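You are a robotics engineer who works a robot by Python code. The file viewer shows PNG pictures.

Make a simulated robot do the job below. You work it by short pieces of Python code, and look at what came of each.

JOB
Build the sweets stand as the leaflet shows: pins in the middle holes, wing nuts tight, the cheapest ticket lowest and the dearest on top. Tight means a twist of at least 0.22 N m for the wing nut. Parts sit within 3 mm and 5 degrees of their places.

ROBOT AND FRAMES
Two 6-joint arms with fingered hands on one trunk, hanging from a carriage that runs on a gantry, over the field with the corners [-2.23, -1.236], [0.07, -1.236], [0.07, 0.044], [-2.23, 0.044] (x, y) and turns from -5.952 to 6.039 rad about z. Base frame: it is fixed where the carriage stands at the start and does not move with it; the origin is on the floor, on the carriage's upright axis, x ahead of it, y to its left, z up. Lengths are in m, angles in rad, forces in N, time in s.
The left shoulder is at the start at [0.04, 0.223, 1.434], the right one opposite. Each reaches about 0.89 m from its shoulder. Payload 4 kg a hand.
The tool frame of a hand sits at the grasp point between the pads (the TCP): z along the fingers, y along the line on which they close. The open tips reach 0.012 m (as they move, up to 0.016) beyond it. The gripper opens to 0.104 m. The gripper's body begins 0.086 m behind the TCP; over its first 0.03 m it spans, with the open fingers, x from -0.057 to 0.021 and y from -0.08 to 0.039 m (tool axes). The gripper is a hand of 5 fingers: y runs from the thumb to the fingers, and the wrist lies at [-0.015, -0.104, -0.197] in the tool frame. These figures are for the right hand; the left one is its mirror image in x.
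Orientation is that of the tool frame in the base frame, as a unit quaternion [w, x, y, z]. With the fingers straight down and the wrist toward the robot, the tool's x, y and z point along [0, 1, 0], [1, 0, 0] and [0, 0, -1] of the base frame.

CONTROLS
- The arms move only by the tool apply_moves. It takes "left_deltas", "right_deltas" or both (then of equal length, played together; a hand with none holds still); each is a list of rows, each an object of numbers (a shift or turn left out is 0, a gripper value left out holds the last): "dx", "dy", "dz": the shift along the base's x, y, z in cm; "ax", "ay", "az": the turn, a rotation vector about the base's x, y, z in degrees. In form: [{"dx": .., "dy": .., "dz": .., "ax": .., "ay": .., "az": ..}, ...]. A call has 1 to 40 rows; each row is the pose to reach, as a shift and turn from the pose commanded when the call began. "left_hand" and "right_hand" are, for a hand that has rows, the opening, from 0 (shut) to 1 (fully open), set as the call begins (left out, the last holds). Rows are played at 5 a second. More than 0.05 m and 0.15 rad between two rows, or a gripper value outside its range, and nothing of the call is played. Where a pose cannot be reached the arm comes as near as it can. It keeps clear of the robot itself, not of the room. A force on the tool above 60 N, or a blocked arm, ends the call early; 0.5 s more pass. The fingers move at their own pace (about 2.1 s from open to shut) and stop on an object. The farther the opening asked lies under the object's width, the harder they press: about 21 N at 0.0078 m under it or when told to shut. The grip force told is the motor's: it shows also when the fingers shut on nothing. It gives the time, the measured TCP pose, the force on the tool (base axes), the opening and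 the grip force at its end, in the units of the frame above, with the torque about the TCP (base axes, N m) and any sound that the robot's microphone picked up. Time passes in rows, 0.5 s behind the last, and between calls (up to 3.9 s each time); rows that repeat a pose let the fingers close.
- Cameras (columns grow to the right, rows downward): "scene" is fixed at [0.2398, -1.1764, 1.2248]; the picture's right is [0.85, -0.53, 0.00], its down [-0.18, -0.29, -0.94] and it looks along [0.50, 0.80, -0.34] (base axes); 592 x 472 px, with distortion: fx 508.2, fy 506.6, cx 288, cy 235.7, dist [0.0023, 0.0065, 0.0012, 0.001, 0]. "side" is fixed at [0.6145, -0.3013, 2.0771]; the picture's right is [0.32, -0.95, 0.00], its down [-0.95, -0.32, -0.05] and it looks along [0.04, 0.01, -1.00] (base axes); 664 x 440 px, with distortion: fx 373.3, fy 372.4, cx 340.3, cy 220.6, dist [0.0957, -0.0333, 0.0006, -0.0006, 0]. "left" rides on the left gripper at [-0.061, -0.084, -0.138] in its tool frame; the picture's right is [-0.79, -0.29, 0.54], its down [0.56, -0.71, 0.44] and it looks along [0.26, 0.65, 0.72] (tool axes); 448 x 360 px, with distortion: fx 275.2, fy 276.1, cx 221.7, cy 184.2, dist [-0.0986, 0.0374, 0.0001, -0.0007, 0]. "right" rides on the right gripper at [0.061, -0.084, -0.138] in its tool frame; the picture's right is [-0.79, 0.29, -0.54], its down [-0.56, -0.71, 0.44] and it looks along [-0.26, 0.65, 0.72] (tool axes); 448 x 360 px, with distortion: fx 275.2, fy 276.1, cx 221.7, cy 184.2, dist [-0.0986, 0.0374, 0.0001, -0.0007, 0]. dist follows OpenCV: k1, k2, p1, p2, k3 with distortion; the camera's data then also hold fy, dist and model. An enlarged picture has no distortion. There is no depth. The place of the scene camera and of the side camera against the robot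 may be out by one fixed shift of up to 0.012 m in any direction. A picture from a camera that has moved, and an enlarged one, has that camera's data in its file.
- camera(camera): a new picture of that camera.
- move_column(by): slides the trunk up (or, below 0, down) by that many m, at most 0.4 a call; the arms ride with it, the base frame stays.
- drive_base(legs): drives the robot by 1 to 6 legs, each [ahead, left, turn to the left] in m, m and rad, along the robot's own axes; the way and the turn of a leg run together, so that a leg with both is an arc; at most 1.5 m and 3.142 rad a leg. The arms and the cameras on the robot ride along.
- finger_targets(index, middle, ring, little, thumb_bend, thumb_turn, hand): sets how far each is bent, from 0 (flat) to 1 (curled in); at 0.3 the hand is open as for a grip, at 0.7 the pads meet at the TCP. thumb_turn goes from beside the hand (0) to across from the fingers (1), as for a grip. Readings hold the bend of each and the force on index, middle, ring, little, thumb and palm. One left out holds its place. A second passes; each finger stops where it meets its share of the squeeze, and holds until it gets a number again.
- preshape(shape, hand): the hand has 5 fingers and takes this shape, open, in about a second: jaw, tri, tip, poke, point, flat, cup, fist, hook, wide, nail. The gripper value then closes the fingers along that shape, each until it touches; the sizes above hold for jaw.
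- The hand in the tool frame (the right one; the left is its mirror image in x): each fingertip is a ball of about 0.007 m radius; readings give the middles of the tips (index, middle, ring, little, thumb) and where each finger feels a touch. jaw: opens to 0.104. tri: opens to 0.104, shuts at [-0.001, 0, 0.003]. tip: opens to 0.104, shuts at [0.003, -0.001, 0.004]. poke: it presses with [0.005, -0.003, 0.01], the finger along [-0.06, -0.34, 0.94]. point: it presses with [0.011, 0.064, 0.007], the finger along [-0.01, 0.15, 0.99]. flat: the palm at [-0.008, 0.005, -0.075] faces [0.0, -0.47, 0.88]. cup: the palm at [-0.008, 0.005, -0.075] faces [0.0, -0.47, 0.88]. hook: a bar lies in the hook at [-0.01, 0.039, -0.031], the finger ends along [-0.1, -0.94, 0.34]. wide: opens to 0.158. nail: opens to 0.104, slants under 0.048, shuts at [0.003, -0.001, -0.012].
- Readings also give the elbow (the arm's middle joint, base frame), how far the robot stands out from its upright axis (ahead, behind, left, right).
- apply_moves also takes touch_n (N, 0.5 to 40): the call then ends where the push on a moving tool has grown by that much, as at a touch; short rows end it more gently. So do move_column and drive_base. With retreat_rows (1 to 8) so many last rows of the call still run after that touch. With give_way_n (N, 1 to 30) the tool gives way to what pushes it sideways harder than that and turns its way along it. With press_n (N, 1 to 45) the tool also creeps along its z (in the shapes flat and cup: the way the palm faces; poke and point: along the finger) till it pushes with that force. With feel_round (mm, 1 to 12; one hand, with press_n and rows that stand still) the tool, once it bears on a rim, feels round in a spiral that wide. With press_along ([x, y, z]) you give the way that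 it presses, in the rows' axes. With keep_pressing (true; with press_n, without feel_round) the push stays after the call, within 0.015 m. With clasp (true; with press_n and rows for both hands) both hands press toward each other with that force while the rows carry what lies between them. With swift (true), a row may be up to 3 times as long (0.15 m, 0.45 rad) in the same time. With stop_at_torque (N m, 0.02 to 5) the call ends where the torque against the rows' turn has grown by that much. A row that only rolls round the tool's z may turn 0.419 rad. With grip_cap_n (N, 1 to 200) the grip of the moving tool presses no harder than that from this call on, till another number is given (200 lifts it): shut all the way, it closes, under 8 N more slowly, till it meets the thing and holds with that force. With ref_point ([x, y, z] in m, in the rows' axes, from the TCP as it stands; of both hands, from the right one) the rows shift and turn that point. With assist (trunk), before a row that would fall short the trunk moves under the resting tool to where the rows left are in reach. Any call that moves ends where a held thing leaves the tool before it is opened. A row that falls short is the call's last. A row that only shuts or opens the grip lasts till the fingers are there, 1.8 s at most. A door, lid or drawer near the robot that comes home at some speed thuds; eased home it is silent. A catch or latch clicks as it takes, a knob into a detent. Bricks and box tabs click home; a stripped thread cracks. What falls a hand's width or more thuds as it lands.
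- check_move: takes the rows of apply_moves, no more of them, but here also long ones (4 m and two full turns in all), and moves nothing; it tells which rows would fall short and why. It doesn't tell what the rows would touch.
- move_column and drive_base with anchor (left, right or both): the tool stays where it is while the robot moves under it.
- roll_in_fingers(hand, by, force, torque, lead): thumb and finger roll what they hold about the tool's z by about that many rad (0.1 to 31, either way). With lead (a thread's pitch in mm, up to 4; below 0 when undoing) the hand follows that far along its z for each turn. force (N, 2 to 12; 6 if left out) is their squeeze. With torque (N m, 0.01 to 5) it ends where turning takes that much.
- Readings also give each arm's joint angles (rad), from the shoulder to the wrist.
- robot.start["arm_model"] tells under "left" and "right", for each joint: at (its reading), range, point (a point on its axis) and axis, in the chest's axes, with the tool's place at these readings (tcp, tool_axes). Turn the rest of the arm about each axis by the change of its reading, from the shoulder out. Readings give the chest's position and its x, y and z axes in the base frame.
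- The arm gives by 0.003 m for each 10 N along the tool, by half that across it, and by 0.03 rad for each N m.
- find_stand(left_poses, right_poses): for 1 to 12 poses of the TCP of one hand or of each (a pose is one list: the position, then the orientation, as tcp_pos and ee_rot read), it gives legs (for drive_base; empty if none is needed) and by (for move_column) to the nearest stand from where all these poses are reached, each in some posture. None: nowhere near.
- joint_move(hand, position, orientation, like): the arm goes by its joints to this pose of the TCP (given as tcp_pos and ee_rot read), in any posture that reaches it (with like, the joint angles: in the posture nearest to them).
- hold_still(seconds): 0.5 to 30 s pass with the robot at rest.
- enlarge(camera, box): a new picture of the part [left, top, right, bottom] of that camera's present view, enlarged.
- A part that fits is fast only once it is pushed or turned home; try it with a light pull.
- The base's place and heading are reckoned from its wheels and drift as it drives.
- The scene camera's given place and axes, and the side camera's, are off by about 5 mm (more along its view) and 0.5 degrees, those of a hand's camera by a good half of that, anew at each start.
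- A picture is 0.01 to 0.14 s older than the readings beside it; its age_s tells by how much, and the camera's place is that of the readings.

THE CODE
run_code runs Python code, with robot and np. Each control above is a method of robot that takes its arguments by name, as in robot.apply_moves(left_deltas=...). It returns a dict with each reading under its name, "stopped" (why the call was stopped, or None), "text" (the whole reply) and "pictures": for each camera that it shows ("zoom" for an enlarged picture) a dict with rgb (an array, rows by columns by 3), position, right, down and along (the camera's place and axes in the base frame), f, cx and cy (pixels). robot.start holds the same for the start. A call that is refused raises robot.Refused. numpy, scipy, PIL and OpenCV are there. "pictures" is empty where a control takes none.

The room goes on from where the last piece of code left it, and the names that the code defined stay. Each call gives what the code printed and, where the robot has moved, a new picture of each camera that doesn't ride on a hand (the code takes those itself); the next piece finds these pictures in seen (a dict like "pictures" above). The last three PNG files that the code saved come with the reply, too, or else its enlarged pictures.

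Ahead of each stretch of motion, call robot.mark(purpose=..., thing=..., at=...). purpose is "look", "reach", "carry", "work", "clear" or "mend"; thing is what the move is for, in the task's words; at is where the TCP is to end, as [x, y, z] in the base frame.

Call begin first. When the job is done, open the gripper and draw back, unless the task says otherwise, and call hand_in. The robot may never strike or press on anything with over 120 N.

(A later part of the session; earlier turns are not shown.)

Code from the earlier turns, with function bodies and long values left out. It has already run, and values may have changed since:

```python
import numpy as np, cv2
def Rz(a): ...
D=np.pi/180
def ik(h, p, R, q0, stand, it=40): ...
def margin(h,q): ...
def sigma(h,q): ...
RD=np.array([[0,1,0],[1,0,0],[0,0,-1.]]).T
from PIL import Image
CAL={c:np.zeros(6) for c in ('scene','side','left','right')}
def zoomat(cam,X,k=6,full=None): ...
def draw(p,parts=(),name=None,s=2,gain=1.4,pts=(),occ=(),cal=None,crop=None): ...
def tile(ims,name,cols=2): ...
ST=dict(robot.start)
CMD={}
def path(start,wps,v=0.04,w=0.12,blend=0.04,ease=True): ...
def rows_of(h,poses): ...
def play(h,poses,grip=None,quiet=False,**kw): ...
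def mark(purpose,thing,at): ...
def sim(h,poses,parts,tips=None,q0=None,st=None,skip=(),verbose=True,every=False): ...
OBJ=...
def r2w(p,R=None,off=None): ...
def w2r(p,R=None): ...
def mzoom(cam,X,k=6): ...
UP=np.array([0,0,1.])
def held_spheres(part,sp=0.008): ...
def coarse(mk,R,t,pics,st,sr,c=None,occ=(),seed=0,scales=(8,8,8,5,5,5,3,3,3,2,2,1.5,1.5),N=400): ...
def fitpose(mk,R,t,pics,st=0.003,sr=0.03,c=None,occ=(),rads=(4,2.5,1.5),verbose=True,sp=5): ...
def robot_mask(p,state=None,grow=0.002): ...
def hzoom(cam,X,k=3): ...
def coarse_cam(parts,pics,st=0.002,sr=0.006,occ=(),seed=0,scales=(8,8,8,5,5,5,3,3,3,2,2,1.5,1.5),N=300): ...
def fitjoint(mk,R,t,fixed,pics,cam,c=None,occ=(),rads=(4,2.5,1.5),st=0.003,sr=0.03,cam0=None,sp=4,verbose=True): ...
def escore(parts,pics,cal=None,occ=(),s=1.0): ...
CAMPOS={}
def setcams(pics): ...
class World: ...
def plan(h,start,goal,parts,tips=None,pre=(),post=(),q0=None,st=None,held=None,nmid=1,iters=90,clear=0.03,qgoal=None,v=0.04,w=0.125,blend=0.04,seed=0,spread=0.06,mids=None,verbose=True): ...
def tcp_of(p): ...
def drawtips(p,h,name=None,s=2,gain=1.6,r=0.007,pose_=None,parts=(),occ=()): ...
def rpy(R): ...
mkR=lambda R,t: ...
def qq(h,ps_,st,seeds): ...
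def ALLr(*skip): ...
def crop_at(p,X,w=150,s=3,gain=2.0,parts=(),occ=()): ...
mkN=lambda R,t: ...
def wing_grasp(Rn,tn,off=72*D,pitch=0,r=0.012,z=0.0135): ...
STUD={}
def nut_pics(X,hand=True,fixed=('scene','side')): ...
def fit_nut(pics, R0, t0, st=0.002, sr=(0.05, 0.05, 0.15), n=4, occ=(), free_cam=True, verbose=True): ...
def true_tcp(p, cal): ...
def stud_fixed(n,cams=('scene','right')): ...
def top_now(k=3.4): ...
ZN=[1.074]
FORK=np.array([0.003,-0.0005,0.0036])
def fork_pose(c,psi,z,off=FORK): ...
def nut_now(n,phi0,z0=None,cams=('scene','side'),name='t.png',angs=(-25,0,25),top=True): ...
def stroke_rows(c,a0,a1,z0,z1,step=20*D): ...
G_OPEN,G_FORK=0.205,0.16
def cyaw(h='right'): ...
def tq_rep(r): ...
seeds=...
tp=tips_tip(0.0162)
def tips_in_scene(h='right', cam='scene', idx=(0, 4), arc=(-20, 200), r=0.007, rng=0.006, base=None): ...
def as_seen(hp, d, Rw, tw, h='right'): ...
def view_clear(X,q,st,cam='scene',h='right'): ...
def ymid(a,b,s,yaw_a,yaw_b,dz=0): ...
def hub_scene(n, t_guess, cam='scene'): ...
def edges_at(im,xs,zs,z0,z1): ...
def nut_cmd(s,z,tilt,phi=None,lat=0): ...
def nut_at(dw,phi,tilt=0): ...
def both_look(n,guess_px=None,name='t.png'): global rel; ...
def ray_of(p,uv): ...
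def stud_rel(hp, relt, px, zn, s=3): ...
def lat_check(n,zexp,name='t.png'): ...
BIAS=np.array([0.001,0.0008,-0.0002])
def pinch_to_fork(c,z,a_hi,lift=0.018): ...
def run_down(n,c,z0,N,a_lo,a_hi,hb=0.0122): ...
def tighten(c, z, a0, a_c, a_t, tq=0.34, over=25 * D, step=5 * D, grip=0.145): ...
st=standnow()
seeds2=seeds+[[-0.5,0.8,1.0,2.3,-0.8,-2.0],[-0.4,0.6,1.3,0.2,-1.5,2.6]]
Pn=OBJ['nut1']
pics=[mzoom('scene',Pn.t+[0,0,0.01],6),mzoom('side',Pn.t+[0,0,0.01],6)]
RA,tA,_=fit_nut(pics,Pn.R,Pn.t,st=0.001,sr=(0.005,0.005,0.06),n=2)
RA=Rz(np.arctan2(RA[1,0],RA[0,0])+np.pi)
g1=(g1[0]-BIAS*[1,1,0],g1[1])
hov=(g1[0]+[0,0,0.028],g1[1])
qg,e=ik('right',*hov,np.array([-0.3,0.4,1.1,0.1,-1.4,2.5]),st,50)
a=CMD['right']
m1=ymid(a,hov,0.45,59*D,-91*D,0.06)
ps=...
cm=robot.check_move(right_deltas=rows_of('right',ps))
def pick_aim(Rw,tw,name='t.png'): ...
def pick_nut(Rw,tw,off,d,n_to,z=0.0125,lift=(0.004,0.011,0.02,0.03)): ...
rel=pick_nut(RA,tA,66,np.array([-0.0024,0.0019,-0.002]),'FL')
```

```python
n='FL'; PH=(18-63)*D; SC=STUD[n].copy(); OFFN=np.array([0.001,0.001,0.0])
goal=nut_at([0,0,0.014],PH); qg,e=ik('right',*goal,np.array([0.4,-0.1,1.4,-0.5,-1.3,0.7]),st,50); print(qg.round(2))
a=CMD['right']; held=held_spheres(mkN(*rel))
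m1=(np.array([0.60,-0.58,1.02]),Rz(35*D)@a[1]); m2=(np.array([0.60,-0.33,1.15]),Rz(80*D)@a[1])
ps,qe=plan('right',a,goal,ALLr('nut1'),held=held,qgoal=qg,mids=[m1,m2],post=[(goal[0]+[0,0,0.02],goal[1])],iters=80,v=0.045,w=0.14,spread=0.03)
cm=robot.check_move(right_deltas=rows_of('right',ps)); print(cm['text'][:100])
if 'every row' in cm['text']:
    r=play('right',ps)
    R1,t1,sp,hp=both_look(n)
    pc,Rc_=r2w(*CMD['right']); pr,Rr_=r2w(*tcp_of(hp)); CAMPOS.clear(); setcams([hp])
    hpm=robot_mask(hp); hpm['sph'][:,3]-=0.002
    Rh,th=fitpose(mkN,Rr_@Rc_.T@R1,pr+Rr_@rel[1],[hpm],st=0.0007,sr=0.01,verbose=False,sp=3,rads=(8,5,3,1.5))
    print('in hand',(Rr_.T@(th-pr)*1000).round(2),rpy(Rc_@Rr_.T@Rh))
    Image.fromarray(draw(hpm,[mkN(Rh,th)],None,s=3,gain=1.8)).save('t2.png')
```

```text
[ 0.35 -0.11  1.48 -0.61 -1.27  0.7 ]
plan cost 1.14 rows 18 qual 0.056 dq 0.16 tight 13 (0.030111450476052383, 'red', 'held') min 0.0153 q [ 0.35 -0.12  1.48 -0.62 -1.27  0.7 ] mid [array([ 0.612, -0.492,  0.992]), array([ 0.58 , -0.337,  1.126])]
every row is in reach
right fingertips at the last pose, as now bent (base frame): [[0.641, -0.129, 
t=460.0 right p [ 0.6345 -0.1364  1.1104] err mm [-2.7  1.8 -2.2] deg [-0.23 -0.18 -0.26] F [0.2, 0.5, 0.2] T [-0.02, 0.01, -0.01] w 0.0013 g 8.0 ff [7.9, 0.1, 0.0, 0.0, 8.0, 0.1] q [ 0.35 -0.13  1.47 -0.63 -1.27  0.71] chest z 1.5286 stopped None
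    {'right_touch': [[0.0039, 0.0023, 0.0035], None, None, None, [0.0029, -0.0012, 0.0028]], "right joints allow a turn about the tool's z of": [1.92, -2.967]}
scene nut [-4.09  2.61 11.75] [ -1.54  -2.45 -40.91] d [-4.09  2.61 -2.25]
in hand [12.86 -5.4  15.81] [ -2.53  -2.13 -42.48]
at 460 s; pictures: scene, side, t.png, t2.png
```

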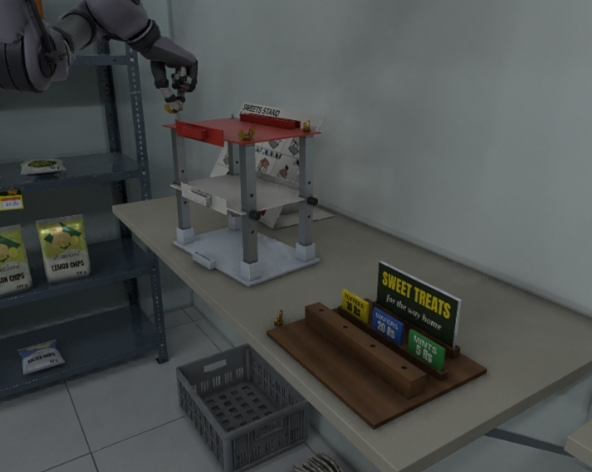

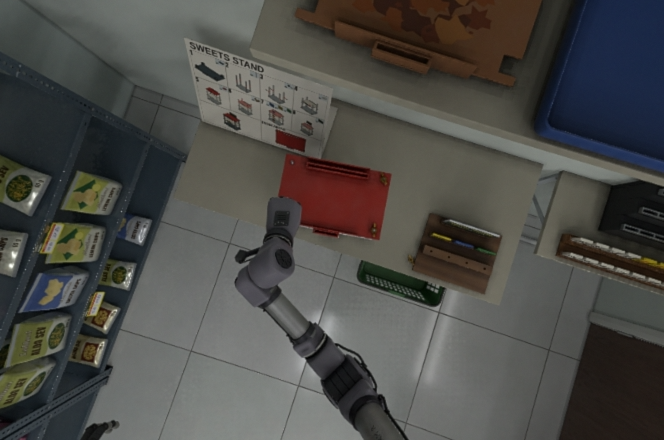

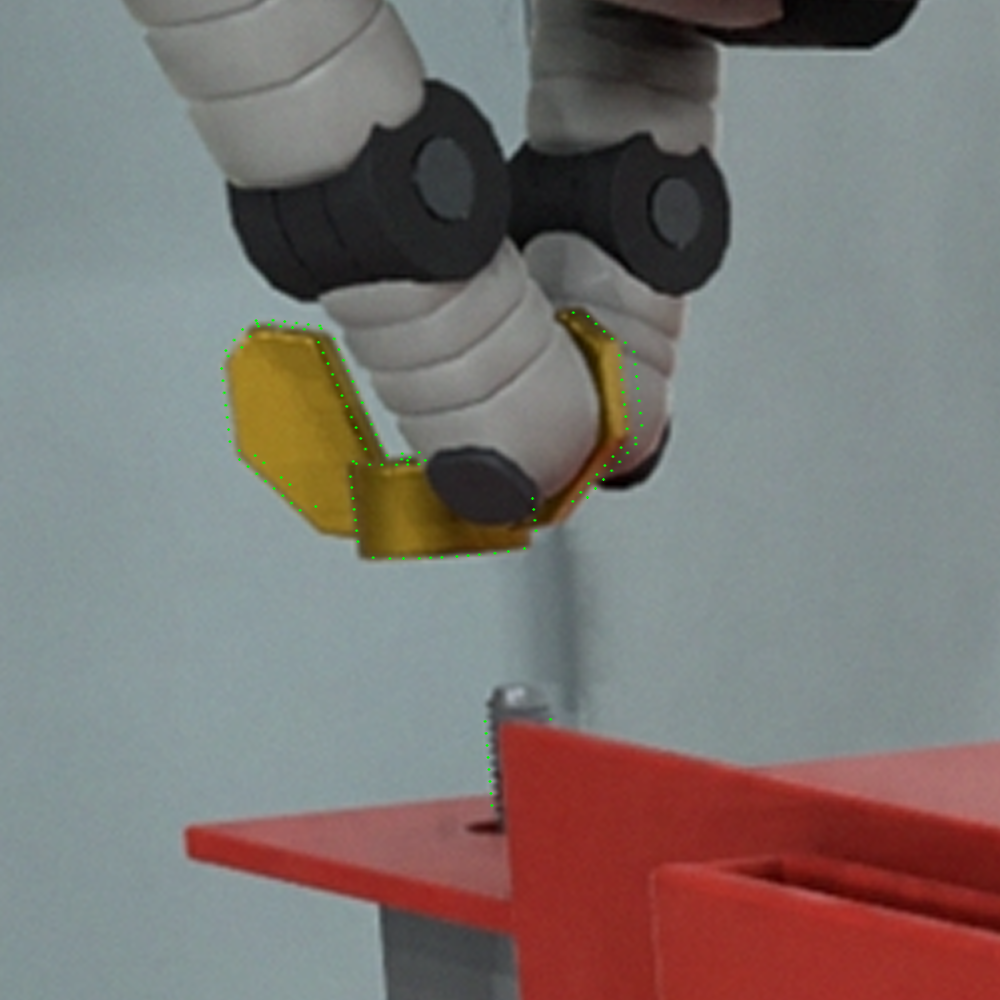

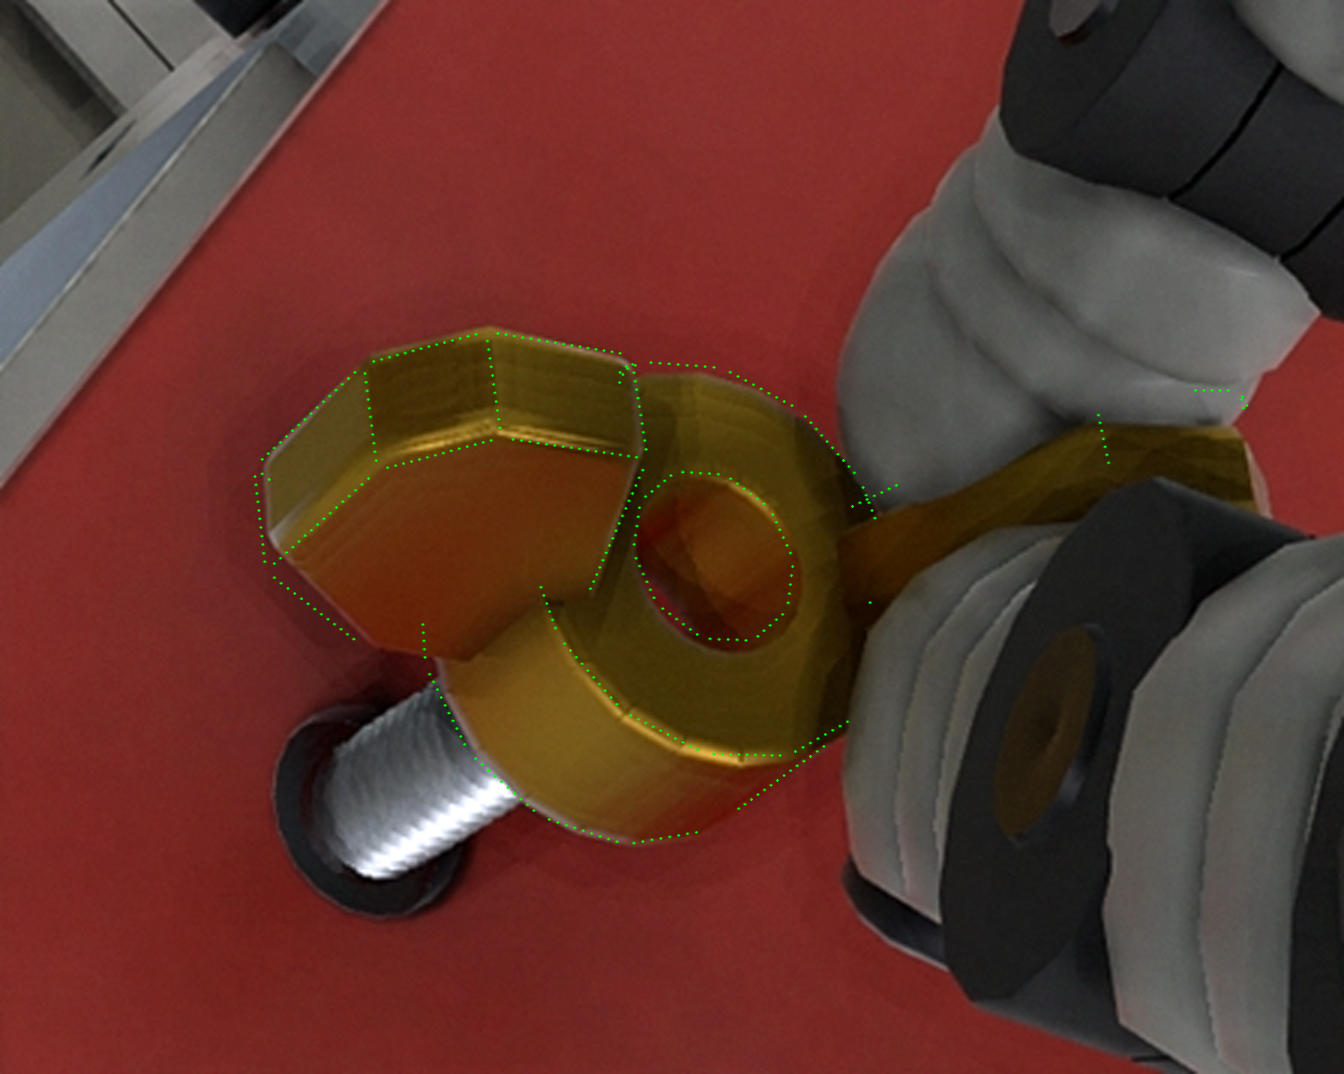

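```python
Rr,tr=top_now(); OBJ['red']=mkR(Rr,tr)
def joint_nut(n,R0,t0,nrep=4,name='t.png',shr=0.001):
    sp=mzoom('scene',t0+[0,0,0.002],6); hp=hzoom('right',(t0+STUD[n])/2+[0,0,0.002],4.5); sd=mzoom('side',t0,6)
    for p in (sp,hp): p['sph'][:,3]-=shr
    CAMPOS.clear(); setcams([sp,hp,sd]); res=[]; pr,Rr_=r2w(*tcp_of(hp)); rs=np.random.RandomState(0)
    fixed=[stud_fixed(n),OBJ['red']]
    for k in range(nrep):
        Rk=R0@Rz(rs.randn()*2.5*D*(k>0))
        R1,t1=coarse(mkN,Rk,t0,[sp],0.001,np.array([0.015,0.015,0.05]),c=t0+[0,0,0.01],occ=[OBJ['red']],seed=k,scales=(5,5,3,3,2,2,1.5),N=300)
        R1,t1=fitpose(mkN,R1,t1,[sp],st=0.001,sr=np.array([0.02,0.02,0.05]),occ=[OBJ['red']],verbose=False,sp=3)
        c1=coarse_cam(fixed,[hp],st=0.002,sr=0.0005,occ=[mkN(R1,t1)],seed=k,N=200); old=CAL['right']; CAL['right']=c1
        try: R1,t1=coarse(mkN,R1,t1,[sp,hp],0.001,np.array([0.015,0.015,0.03]),c=t1+[0,0,0.01],occ=fixed,seed=k,N=300)
        finally: CAL['right']=old
        R2,t2,cj=fitjoint(mkN,R1,t1,fixed,[sp,hp,sd],'right',c=t1+[0,0,0.01],rads=(4,2.5,1.5),cam0=c1,verbose=False,sp=3,st=0.001,sr=0.03)
        sc=escore([mkN(R2,t2)]+fixed,[sp,hp,sd],cj); pt,Rt=true_tcp(hp,cj); res.append((sc,R2,t2,cj,Rt.T@(t2-pt)))
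        print(round(sc),((t2-STUD[n])*1000).round(2),rpy(R2),'in hand',(res[-1][4]*1000).round(2))
    sc,R2,t2,cj,rt=max(res,key=lambda a:a[0])
    a=crop_at(sp,t2+[0,0,0.002],w=400,s=4,gain=2,parts=[mkN(R2,t2),fixed[0]],occ=[OBJ['red']]); b=draw(hp,[mkN(R2,t2)]+fixed,None,s=3,gain=1.8,cal=cj)[140:940,100:1250]
    Image.fromarray(np.hstack([a,b])).save(name); return R2,t2,rt
R2,t2,rt=joint_nut('FL',Rz(-3*D)@R1,t1)
```

```text
shelf off (base frame) mm [-0.6454  0.5183] z 1.0684 rpy [ 0.01  0.04 -0.23]
796 [-4.34  1.9  11.9 ] [ -1.58  -3.69 -45.68] in hand [11.86 -4.39 17.85]
795 [-4.64  1.64 11.85] [ -1.58  -3.75 -46.15] in hand [11.56 -4.04 18.48]
794 [-4.35  1.93 11.87] [ -1.77  -3.68 -45.47] in hand [11.98 -4.63 17.38]
794 [-4.31  1.87 11.89] [ -1.98  -3.7  -45.34] in hand [11.86 -4.46 17.74]
at 460 s; pictures: t.png
```

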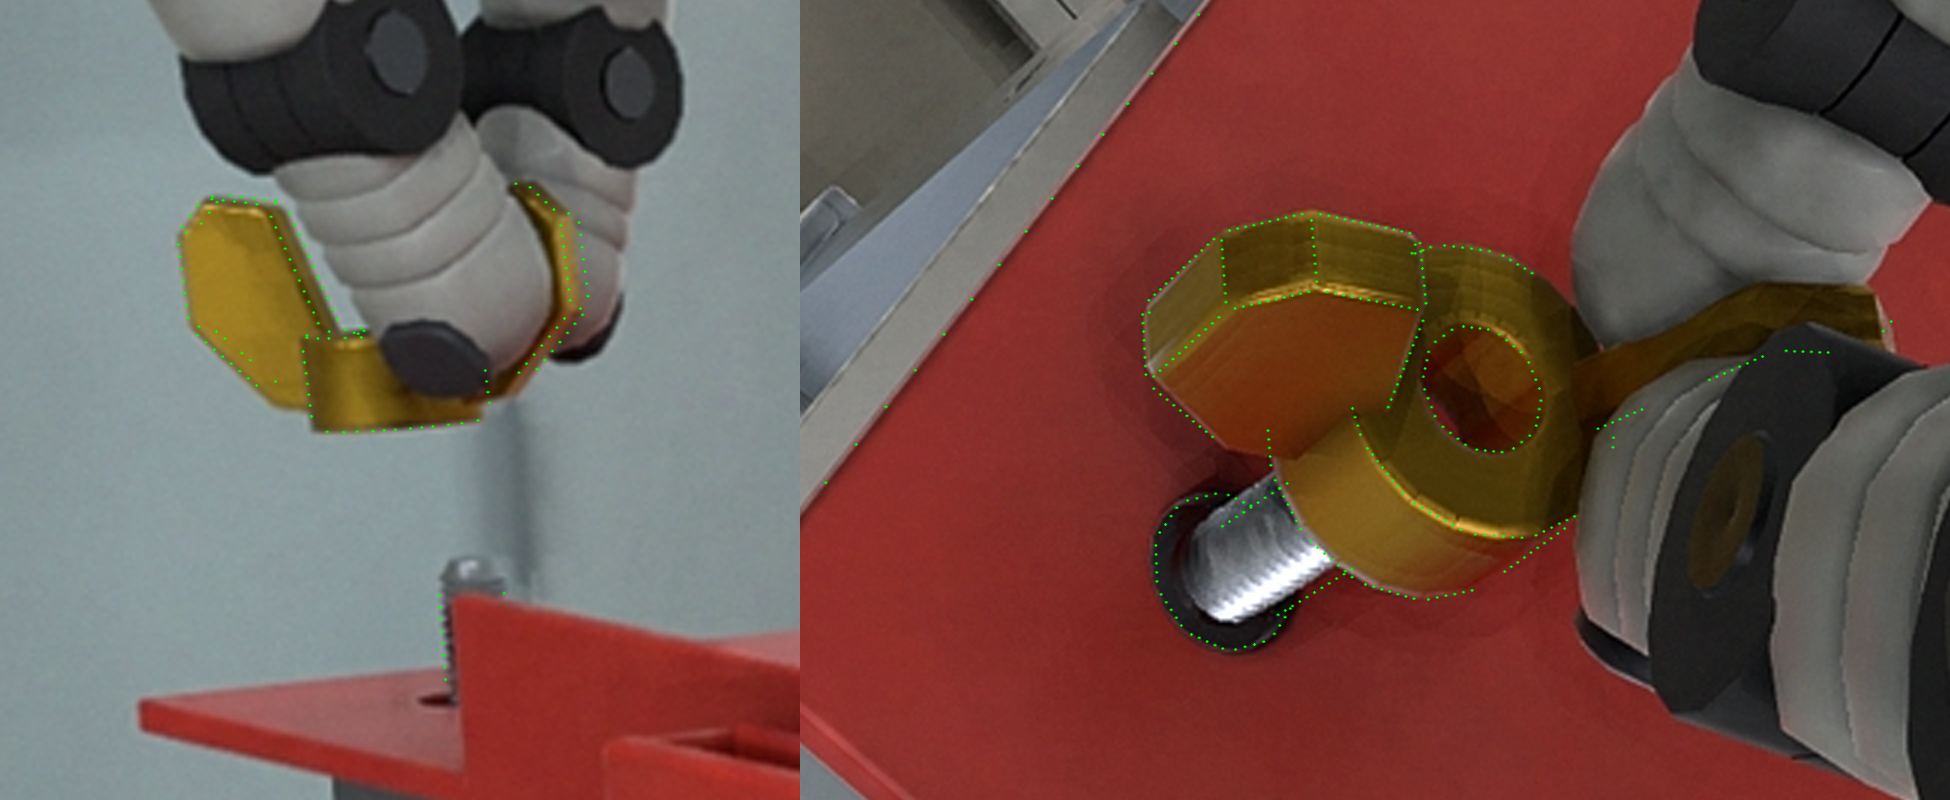

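```python
STUD['FL']=STUD['FL']+np.array([0.00015,0.0008,0]); SC=STUD['FL'].copy()
pc,Rc_=r2w(*CMD['right']); rel=(Rc_.T@R2,np.array([0.0123,-0.0049,0.0165])); OFFN=t2+[-0.0002,0,0]-(pc+Rc_@rel[1]); print(OFFN*1000)
PH=-45*D
mark('work','wing nut',nut_at([0,0,-0.008],PH)[0])
r=play('right',path(CMD['right'],[nut_at([0,0,0.004],PH)],v=0.008,w=0.05))
R2,t2,rt=joint_nut('FL',Rz(PH),SC+[0,0,0.004],nrep=3)
```

```text
[-3.4313  3.0357 -1.177 ]
t=461.1 right p [ 0.6416 -0.1383  1.1029] err mm [-0.9  2.  -0.9] deg [-0.04 -0.11 -0.69] F [-0.1, -0.6, -0.1] T [0.0, 0.0, -0.02] w 0.0013 g 8.2 ff [7.9, 0.0, 0.0, 0.1, 7.9, 0.0] q [ 0.33 -0.09  1.49 -0.55 -1.23  0.74] chest z 1.5286 stopped None
    {'right_touch': [[0.0042, 0.002, 0.0027], None, None, None, [0.003, -0.0012, 0.0029]], "right joints allow a turn about the tool's z of": [1.92, -2.967]}
821 [1.68 0.86 4.55] [ -0.17   0.57 -45.03] in hand [12.02 -4.59 17.45]
822 [1.66 0.82 4.56] [ -0.27   0.57 -44.98] in hand [11.98 -4.53 17.57]
823 [1.65 0.8  4.59] [ -0.17   0.61 -45.09] in hand [11.94 -4.44 17.74]
at 461 s; pictures: scene, side, t.png
```

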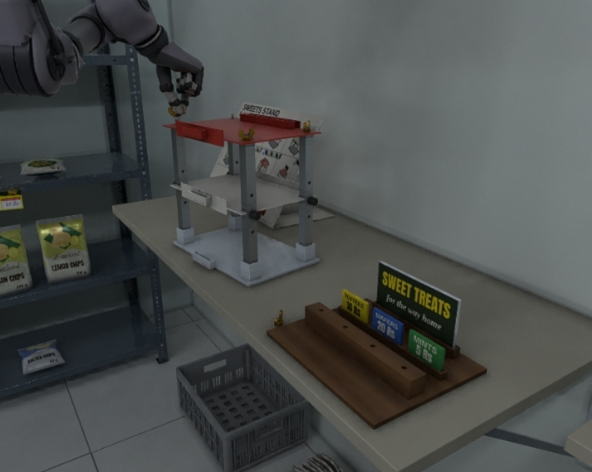

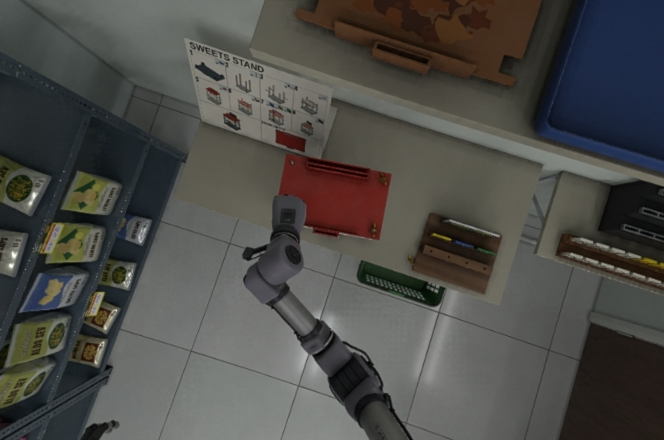

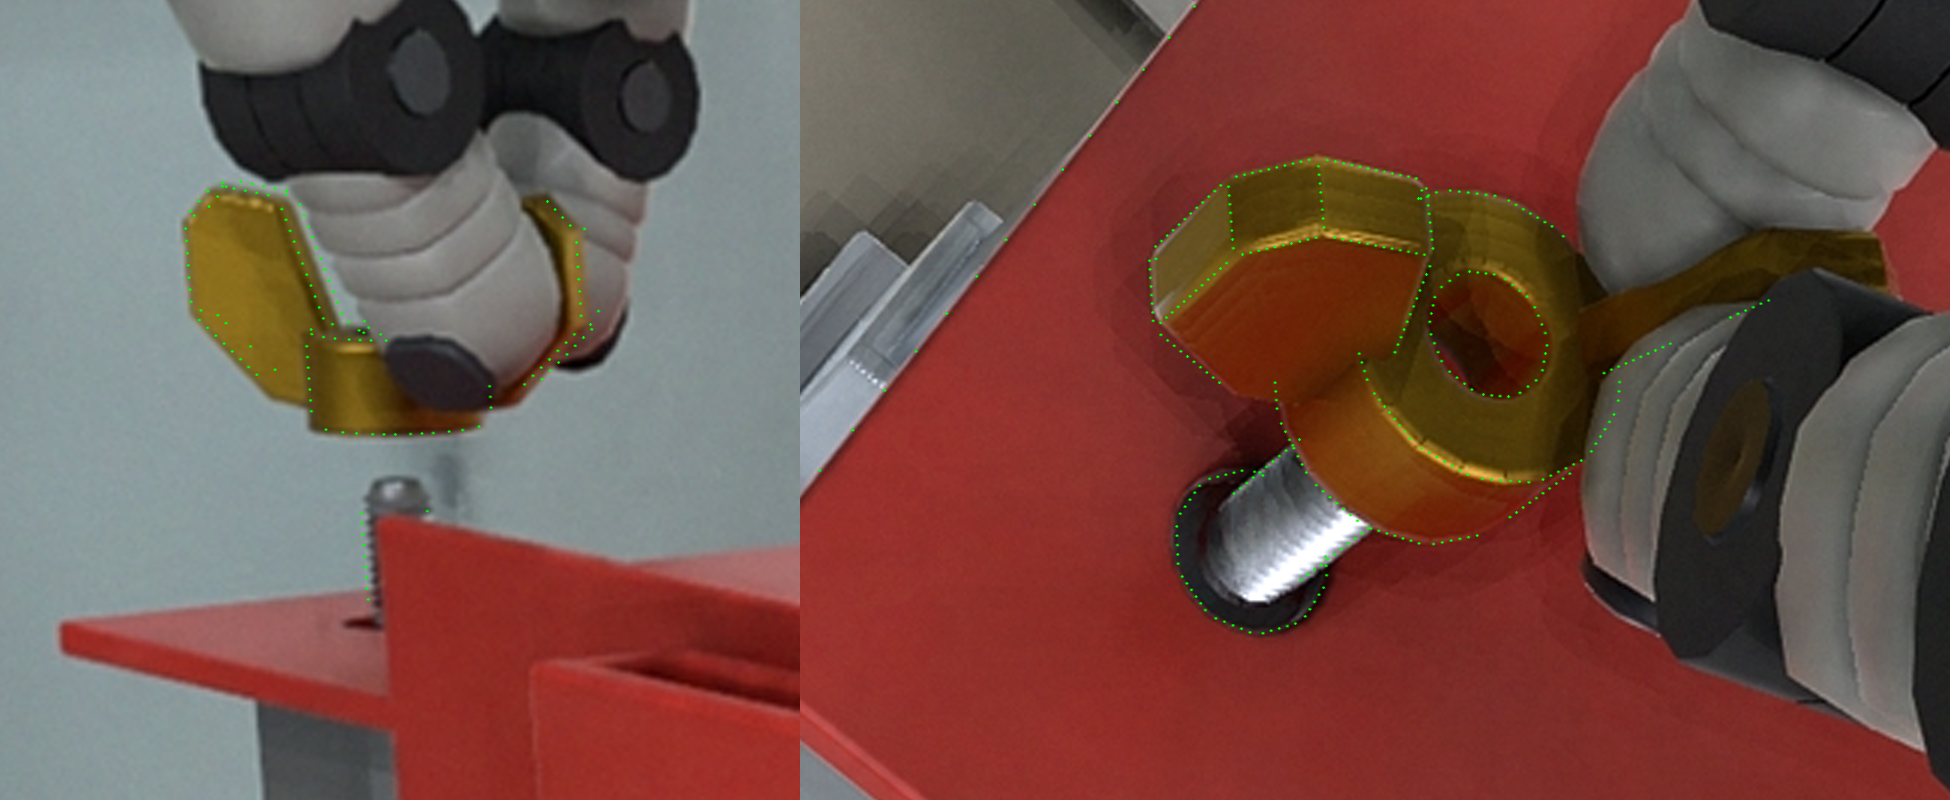

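```python
im,xs,zs,e_,v_=hub_scene('FL',STUD['FL']+[0,0,0.004])
hb=edges_at(im,xs,zs,0.0044,0.0054); sb=edges_at(im,xs,zs,-0.0022,-0.0012); print([(float(a),float(b)) for a,b in hb],[(float(a),float(b)) for a,b in sb])
def two(ed,w):
    best=min(((abs(b[0]-a[0]-w)-0.02*(a[1]+b[1]),(a[0]+b[0])/2) for a in ed for b in ed if b[0]>a[0])); return best[1]
lat=two(hb,14.75)-two(sb,5.4); print('lat',lat)
hc=np.array([0.156,0.988]); d=np.linalg.solve(np.array([e_[:2],hc]),[lat*0.001,(t2-SC)[:2]@hc]); print(d*1000)
if abs(lat)<1.5:
    OFFN=OFFN+np.r_[d,0.00055]
    r=play('right',[nut_at([0,0,0.003],PH),nut_at([0,0,0.001],PH),nut_at([0,0,-0.001],PH),nut_at([0,0,-0.0025],PH)])
    R2,t2,rt=joint_nut('FL',Rz(PH),SC+[0,0,-0.002],nrep=2)
```

```text
[(-6.6, 5.9), (8.0, 4.3)] [(-2.3, 4.4), (-0.8, 1.5), (0.15, 1.3), (3.0, 2.4), (4.05, 1.4), (5.35, 1.7)]
lat 0.3500000000000001
[0.7224 0.949 ]
t=462.1 right p [ 0.6407 -0.1384  1.0954] err mm [-1.1  2.9 -1.4] deg [-0.04 -0.11 -0.69] F [-0.3, 0.7, 0.1] T [0.01, 0.0, -0.03] w 0.0013 g 7.6 ff [8.0, 0.0, 0.0, 0.0, 7.9, 0.1] q [ 0.32 -0.09  1.48 -0.55 -1.21  0.75] chest z 1.5286 stopped None
    {'right_touch': [[0.0042, 0.0013, 0.0033], None, None, None, [0.0026, -0.0019, 0.0035]], "right joints allow a turn about the tool's z of": [1.92, -2.793]}
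804 [ 1.12  0.26 -2.15] [ -0.17   0.71 -45.22] in hand [11.95 -4.4  17.77]
804 [ 1.13  0.27 -2.17] [ -0.18   0.72 -45.17] in hand [11.98 -4.44 17.68]
at 462 s; pictures: scene, side, t.png
```

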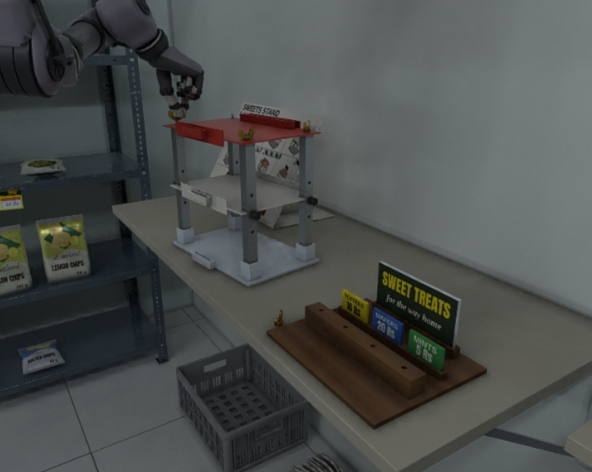

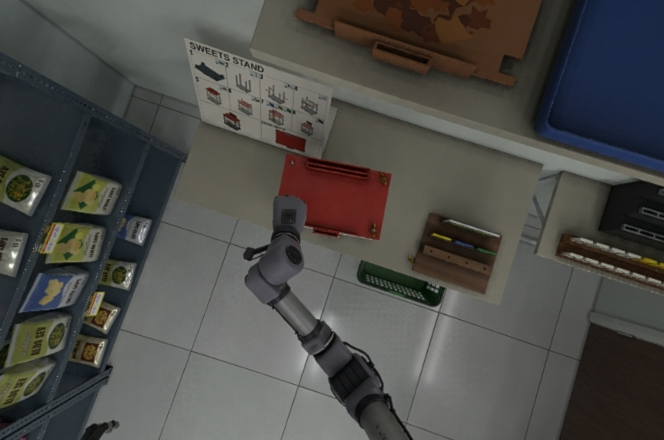

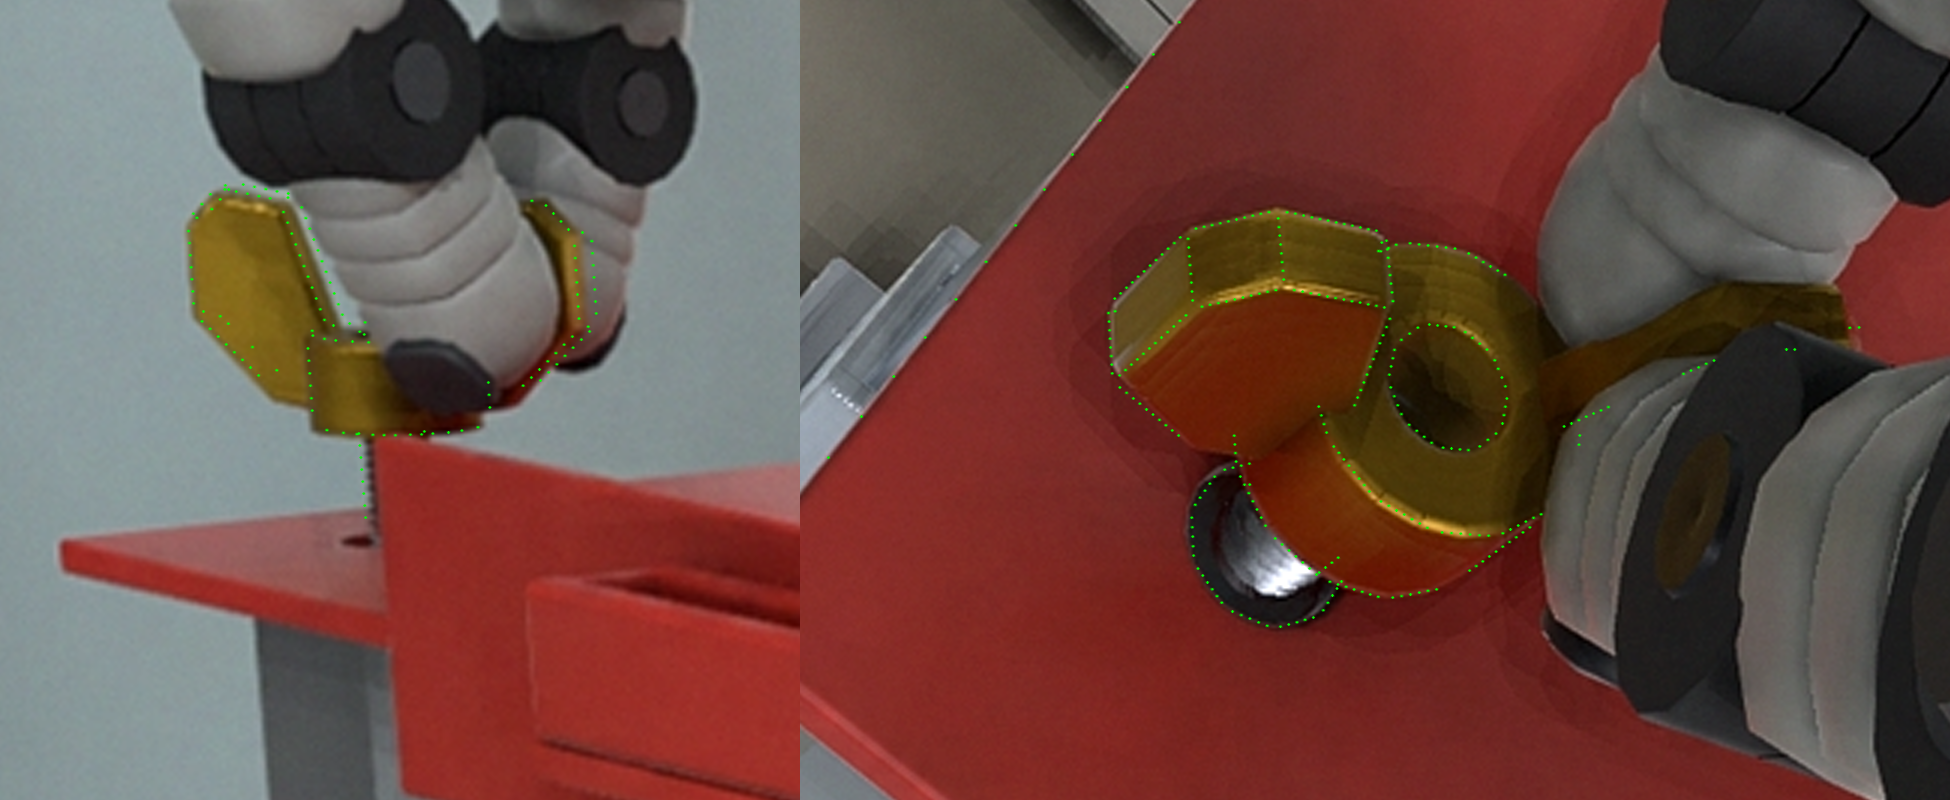

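```python
OFFN=OFFN+np.array([0.0003,0.0,0.0003])
ps=[nut_at([0,0,-0.005],PH),nut_at([0,0,-0.007],PH),nut_at([0,0,-0.008],PH)]
n_=9; ps+=[nut_at([0,0,-0.008-0.0004*(k+1)/n_],PH-70*D*(k+1)/n_) for k in range(n_)]
sim('right',ps,ALLr('nut1','PFL'))
r=play('right',ps,stop_at_torque=0.2)
ZN[0]=1.0742
Rn,tn=nut_now('FL',PH-66*D,cams=('scene','side'),angs=(-8,8))
hp=zoomat('right',STUD['FL']+[0,0,0.002],4); Image.fromarray(np.clip(hp['rgb']*1.8,0,255).astype(np.uint8)).resize((896,720)).save('t2.png')
```

```text
{'n': 12, 'err': np.float64(0.0001), 'margin': np.float64(0.23), 'sigma': np.float64(0.073), 'dq': np.float64(0.15), 'clear': (10, 0.01, 'red', 'tip'), 'q': array([ 0.72, -0.17,  0.76, -0.81, -1.78,  2.  ])}
t=464.9 right p [ 0.6259 -0.1388  1.0899] err mm [-0.3  1.8 -0.7] deg [ 0.15 -0.09 -0.46] F [-0.3, -2.2, 2.2] T [0.03, -0.03, 0.03] w 0.0012 g 8.4 ff [8.6, 0.1, 0.0, 0.0, 10.3, 0.0] q [ 0.73 -0.17  0.74 -0.81 -1.78  2.01] chest z 1.5286 stopped None
    {'right_touch': [[0.0031, 0.0021, 0.0035], None, None, None, [0.0029, -0.0042, 0.0043]], "right joints allow a turn about the tool's z of": [0.349, -4.014]}
shelf off (base frame) mm [-0.5291  0.4752] z 1.0684 rpy [ 0.04  0.06 -0.25]
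nut 18 [-0.4  -0.48 -9.48] [   0.11   -0.08 -104.19] z 1.0727 gap to plate 2.18
at 465 s; pictures: scene, side, t.png, t2.png
```

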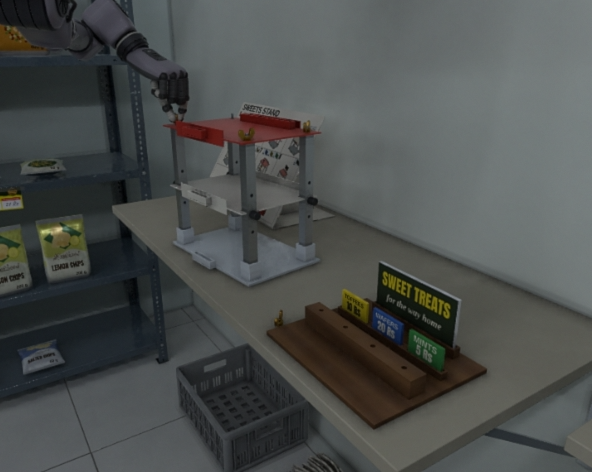

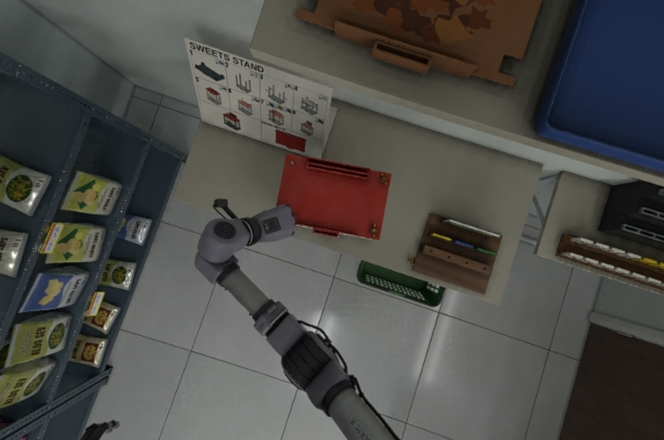

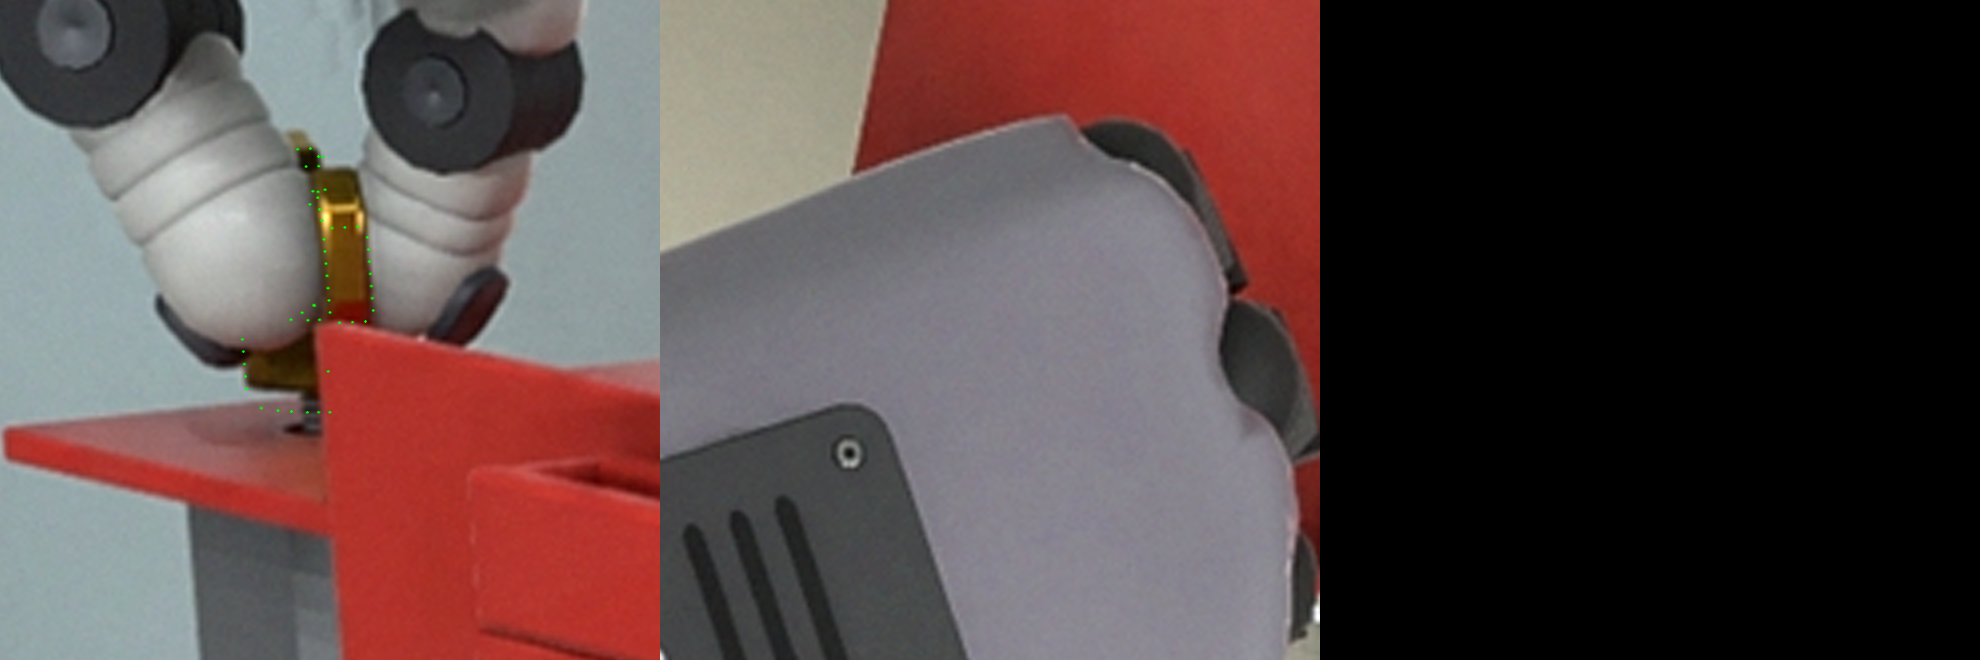

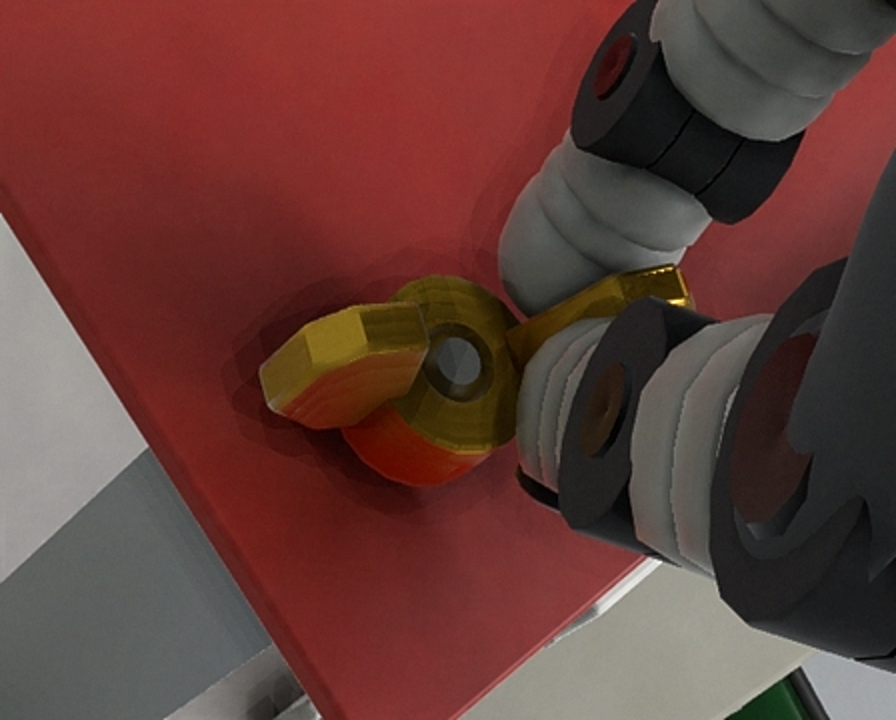

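```python
BIAS=np.array([-0.0020,0.0038,-0.0003]); cL=SC[:2]+np.array([0.0004,0.0])
zb=1.0746+0.0125
mark('work','wing nut',fork_pose(cL,-52*D,zb)[0])
r=pinch_to_fork(cL,zb,110*D)
def fork_bias(n,c,zn,phi):
    hp=hzoom('right',np.r_[c,zn+0.01],3.5); hp['sph'][:,3]-=0.002; sp=mzoom('scene',np.r_[c,zn+0.01],6); sp['sph'][:,3]-=0.002; CAMPOS.clear(); setcams([hp,sp])
    pc,Rc_=r2w(*CMD['right']); pr,Rr_=r2w(*tcp_of(hp)); Ra,ta=as_seen(hp,BIAS,Rz(phi),np.r_[c,zn]); best=None
    for k in range(3):
        R1,t1=coarse(mkN,Ra,ta,[hp],np.array([0.0015,0.0015,0.0001]),np.array([0.002,0.002,0.1]),seed=k,N=300)
        R1,t1=fitpose(mkN,R1,t1,[hp],st=np.array([0.001,0.001,0.0001]),sr=np.array([0.002,0.002,0.05]),verbose=False,sp=3); sc=escore([mkN(R1,t1)],[hp])
        if best is None or sc>best[0]: best=(sc,R1,t1)
    sc,R1,t1=best; b=BIAS-(t1-ta); print('bias seen',(b*1000).round(2),'wing',rpy(R1),round(sc))
    tile([draw(hp,[mkN(R1,t1)],None,s=2,gain=1.8)[:716,90:806],crop_at(sp,np.r_[c,zn+0.01],w=358,s=4,gain=2,parts=[mkN(R1,np.r_[c,zn])],occ=[OBJ['red']])],'t.png',cols=2); return b
b=fork_bias('FL',cL,1.0746,76*D)
```

```text
in: ff 0.1 0.0 F [0.1, 0.0, 0.9] None
bias seen [ 0.75  1.81 -0.29] wing [ 0.14 -0.04 76.94] 189
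at 470 s; pictures: scene, side, t.png
```

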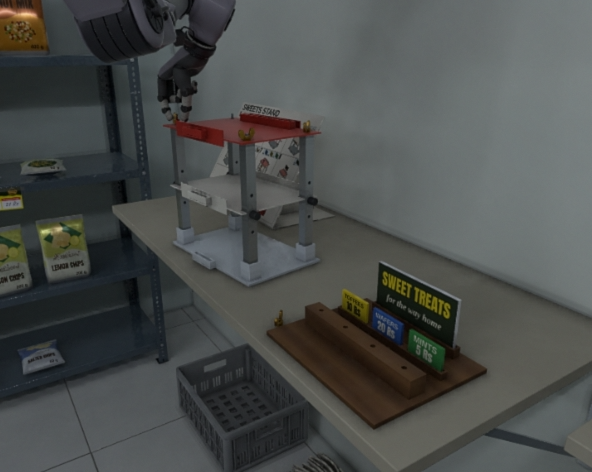

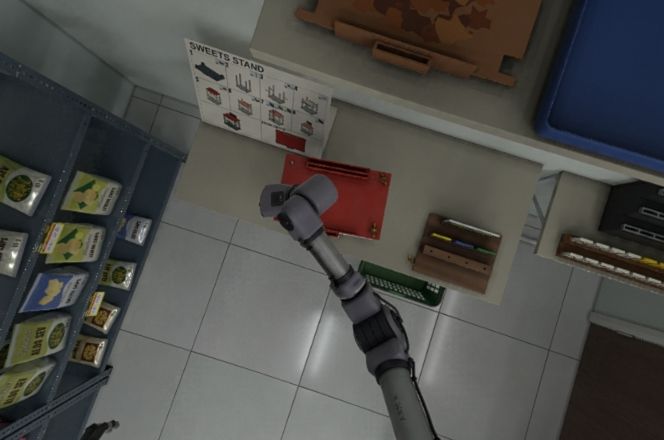

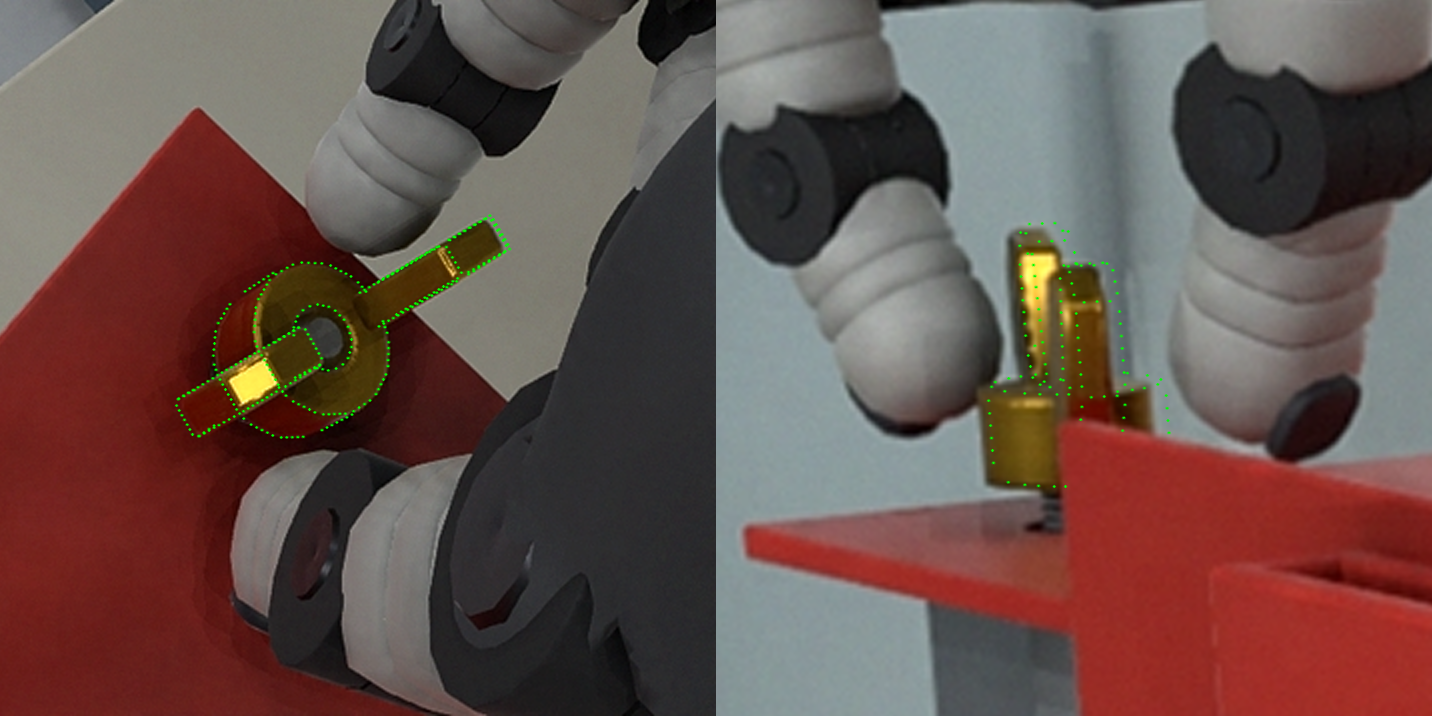

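```python
BT=[(-60,(-0.0017,0.0040,-0.0003)),(18,(-0.0016,0.0034,-0.0003)),(110,(0.0006,0.0019,-0.0003)),(150,(0.0008,0.0019,-0.0003))]
def fork_pose(c,psi,z,off=FORK):
    b=np.array([np.interp(psi/D,[a for a,_ in BT],[v[i] for _,v in BT]) for i in range(3)])
    R=Rz(psi)@RD; p,R=w2r(np.array([c[0],c[1],z])-R@off,R); return p-b,R
ps=[fork_pose(cL,104*D,zb)]+stroke_rows(cL,104*D,-52*D,zb,zb-0.0005,step=22*D)
r=play('right',ps,grip=G_FORK,stop_at_torque=0.2,quiet=True); tq_rep(r)
BIAS=np.array(BT[0][1]); b=fork_bias('FL',cL,1.0741,-72*D)
```

```text
ff 1.2 1.4 F [0.1, 0.2, 0.3] T [0.01, -0.03, -0.01] yaw -52.5 w 0.0161 None
  tips [0.0068, 0.0137, 0.004] [-0.0004, -0.0168, 0.0031] [[0.0012, 0.0123, 0.0039], None, None, None, [0.0051, -0.0139, 0.003]] []
bias seen [-2.25  4.43 -0.24] wing [  0.14  -0.09 -70.85] 120
at 472 s; pictures: scene, side, t.png
```

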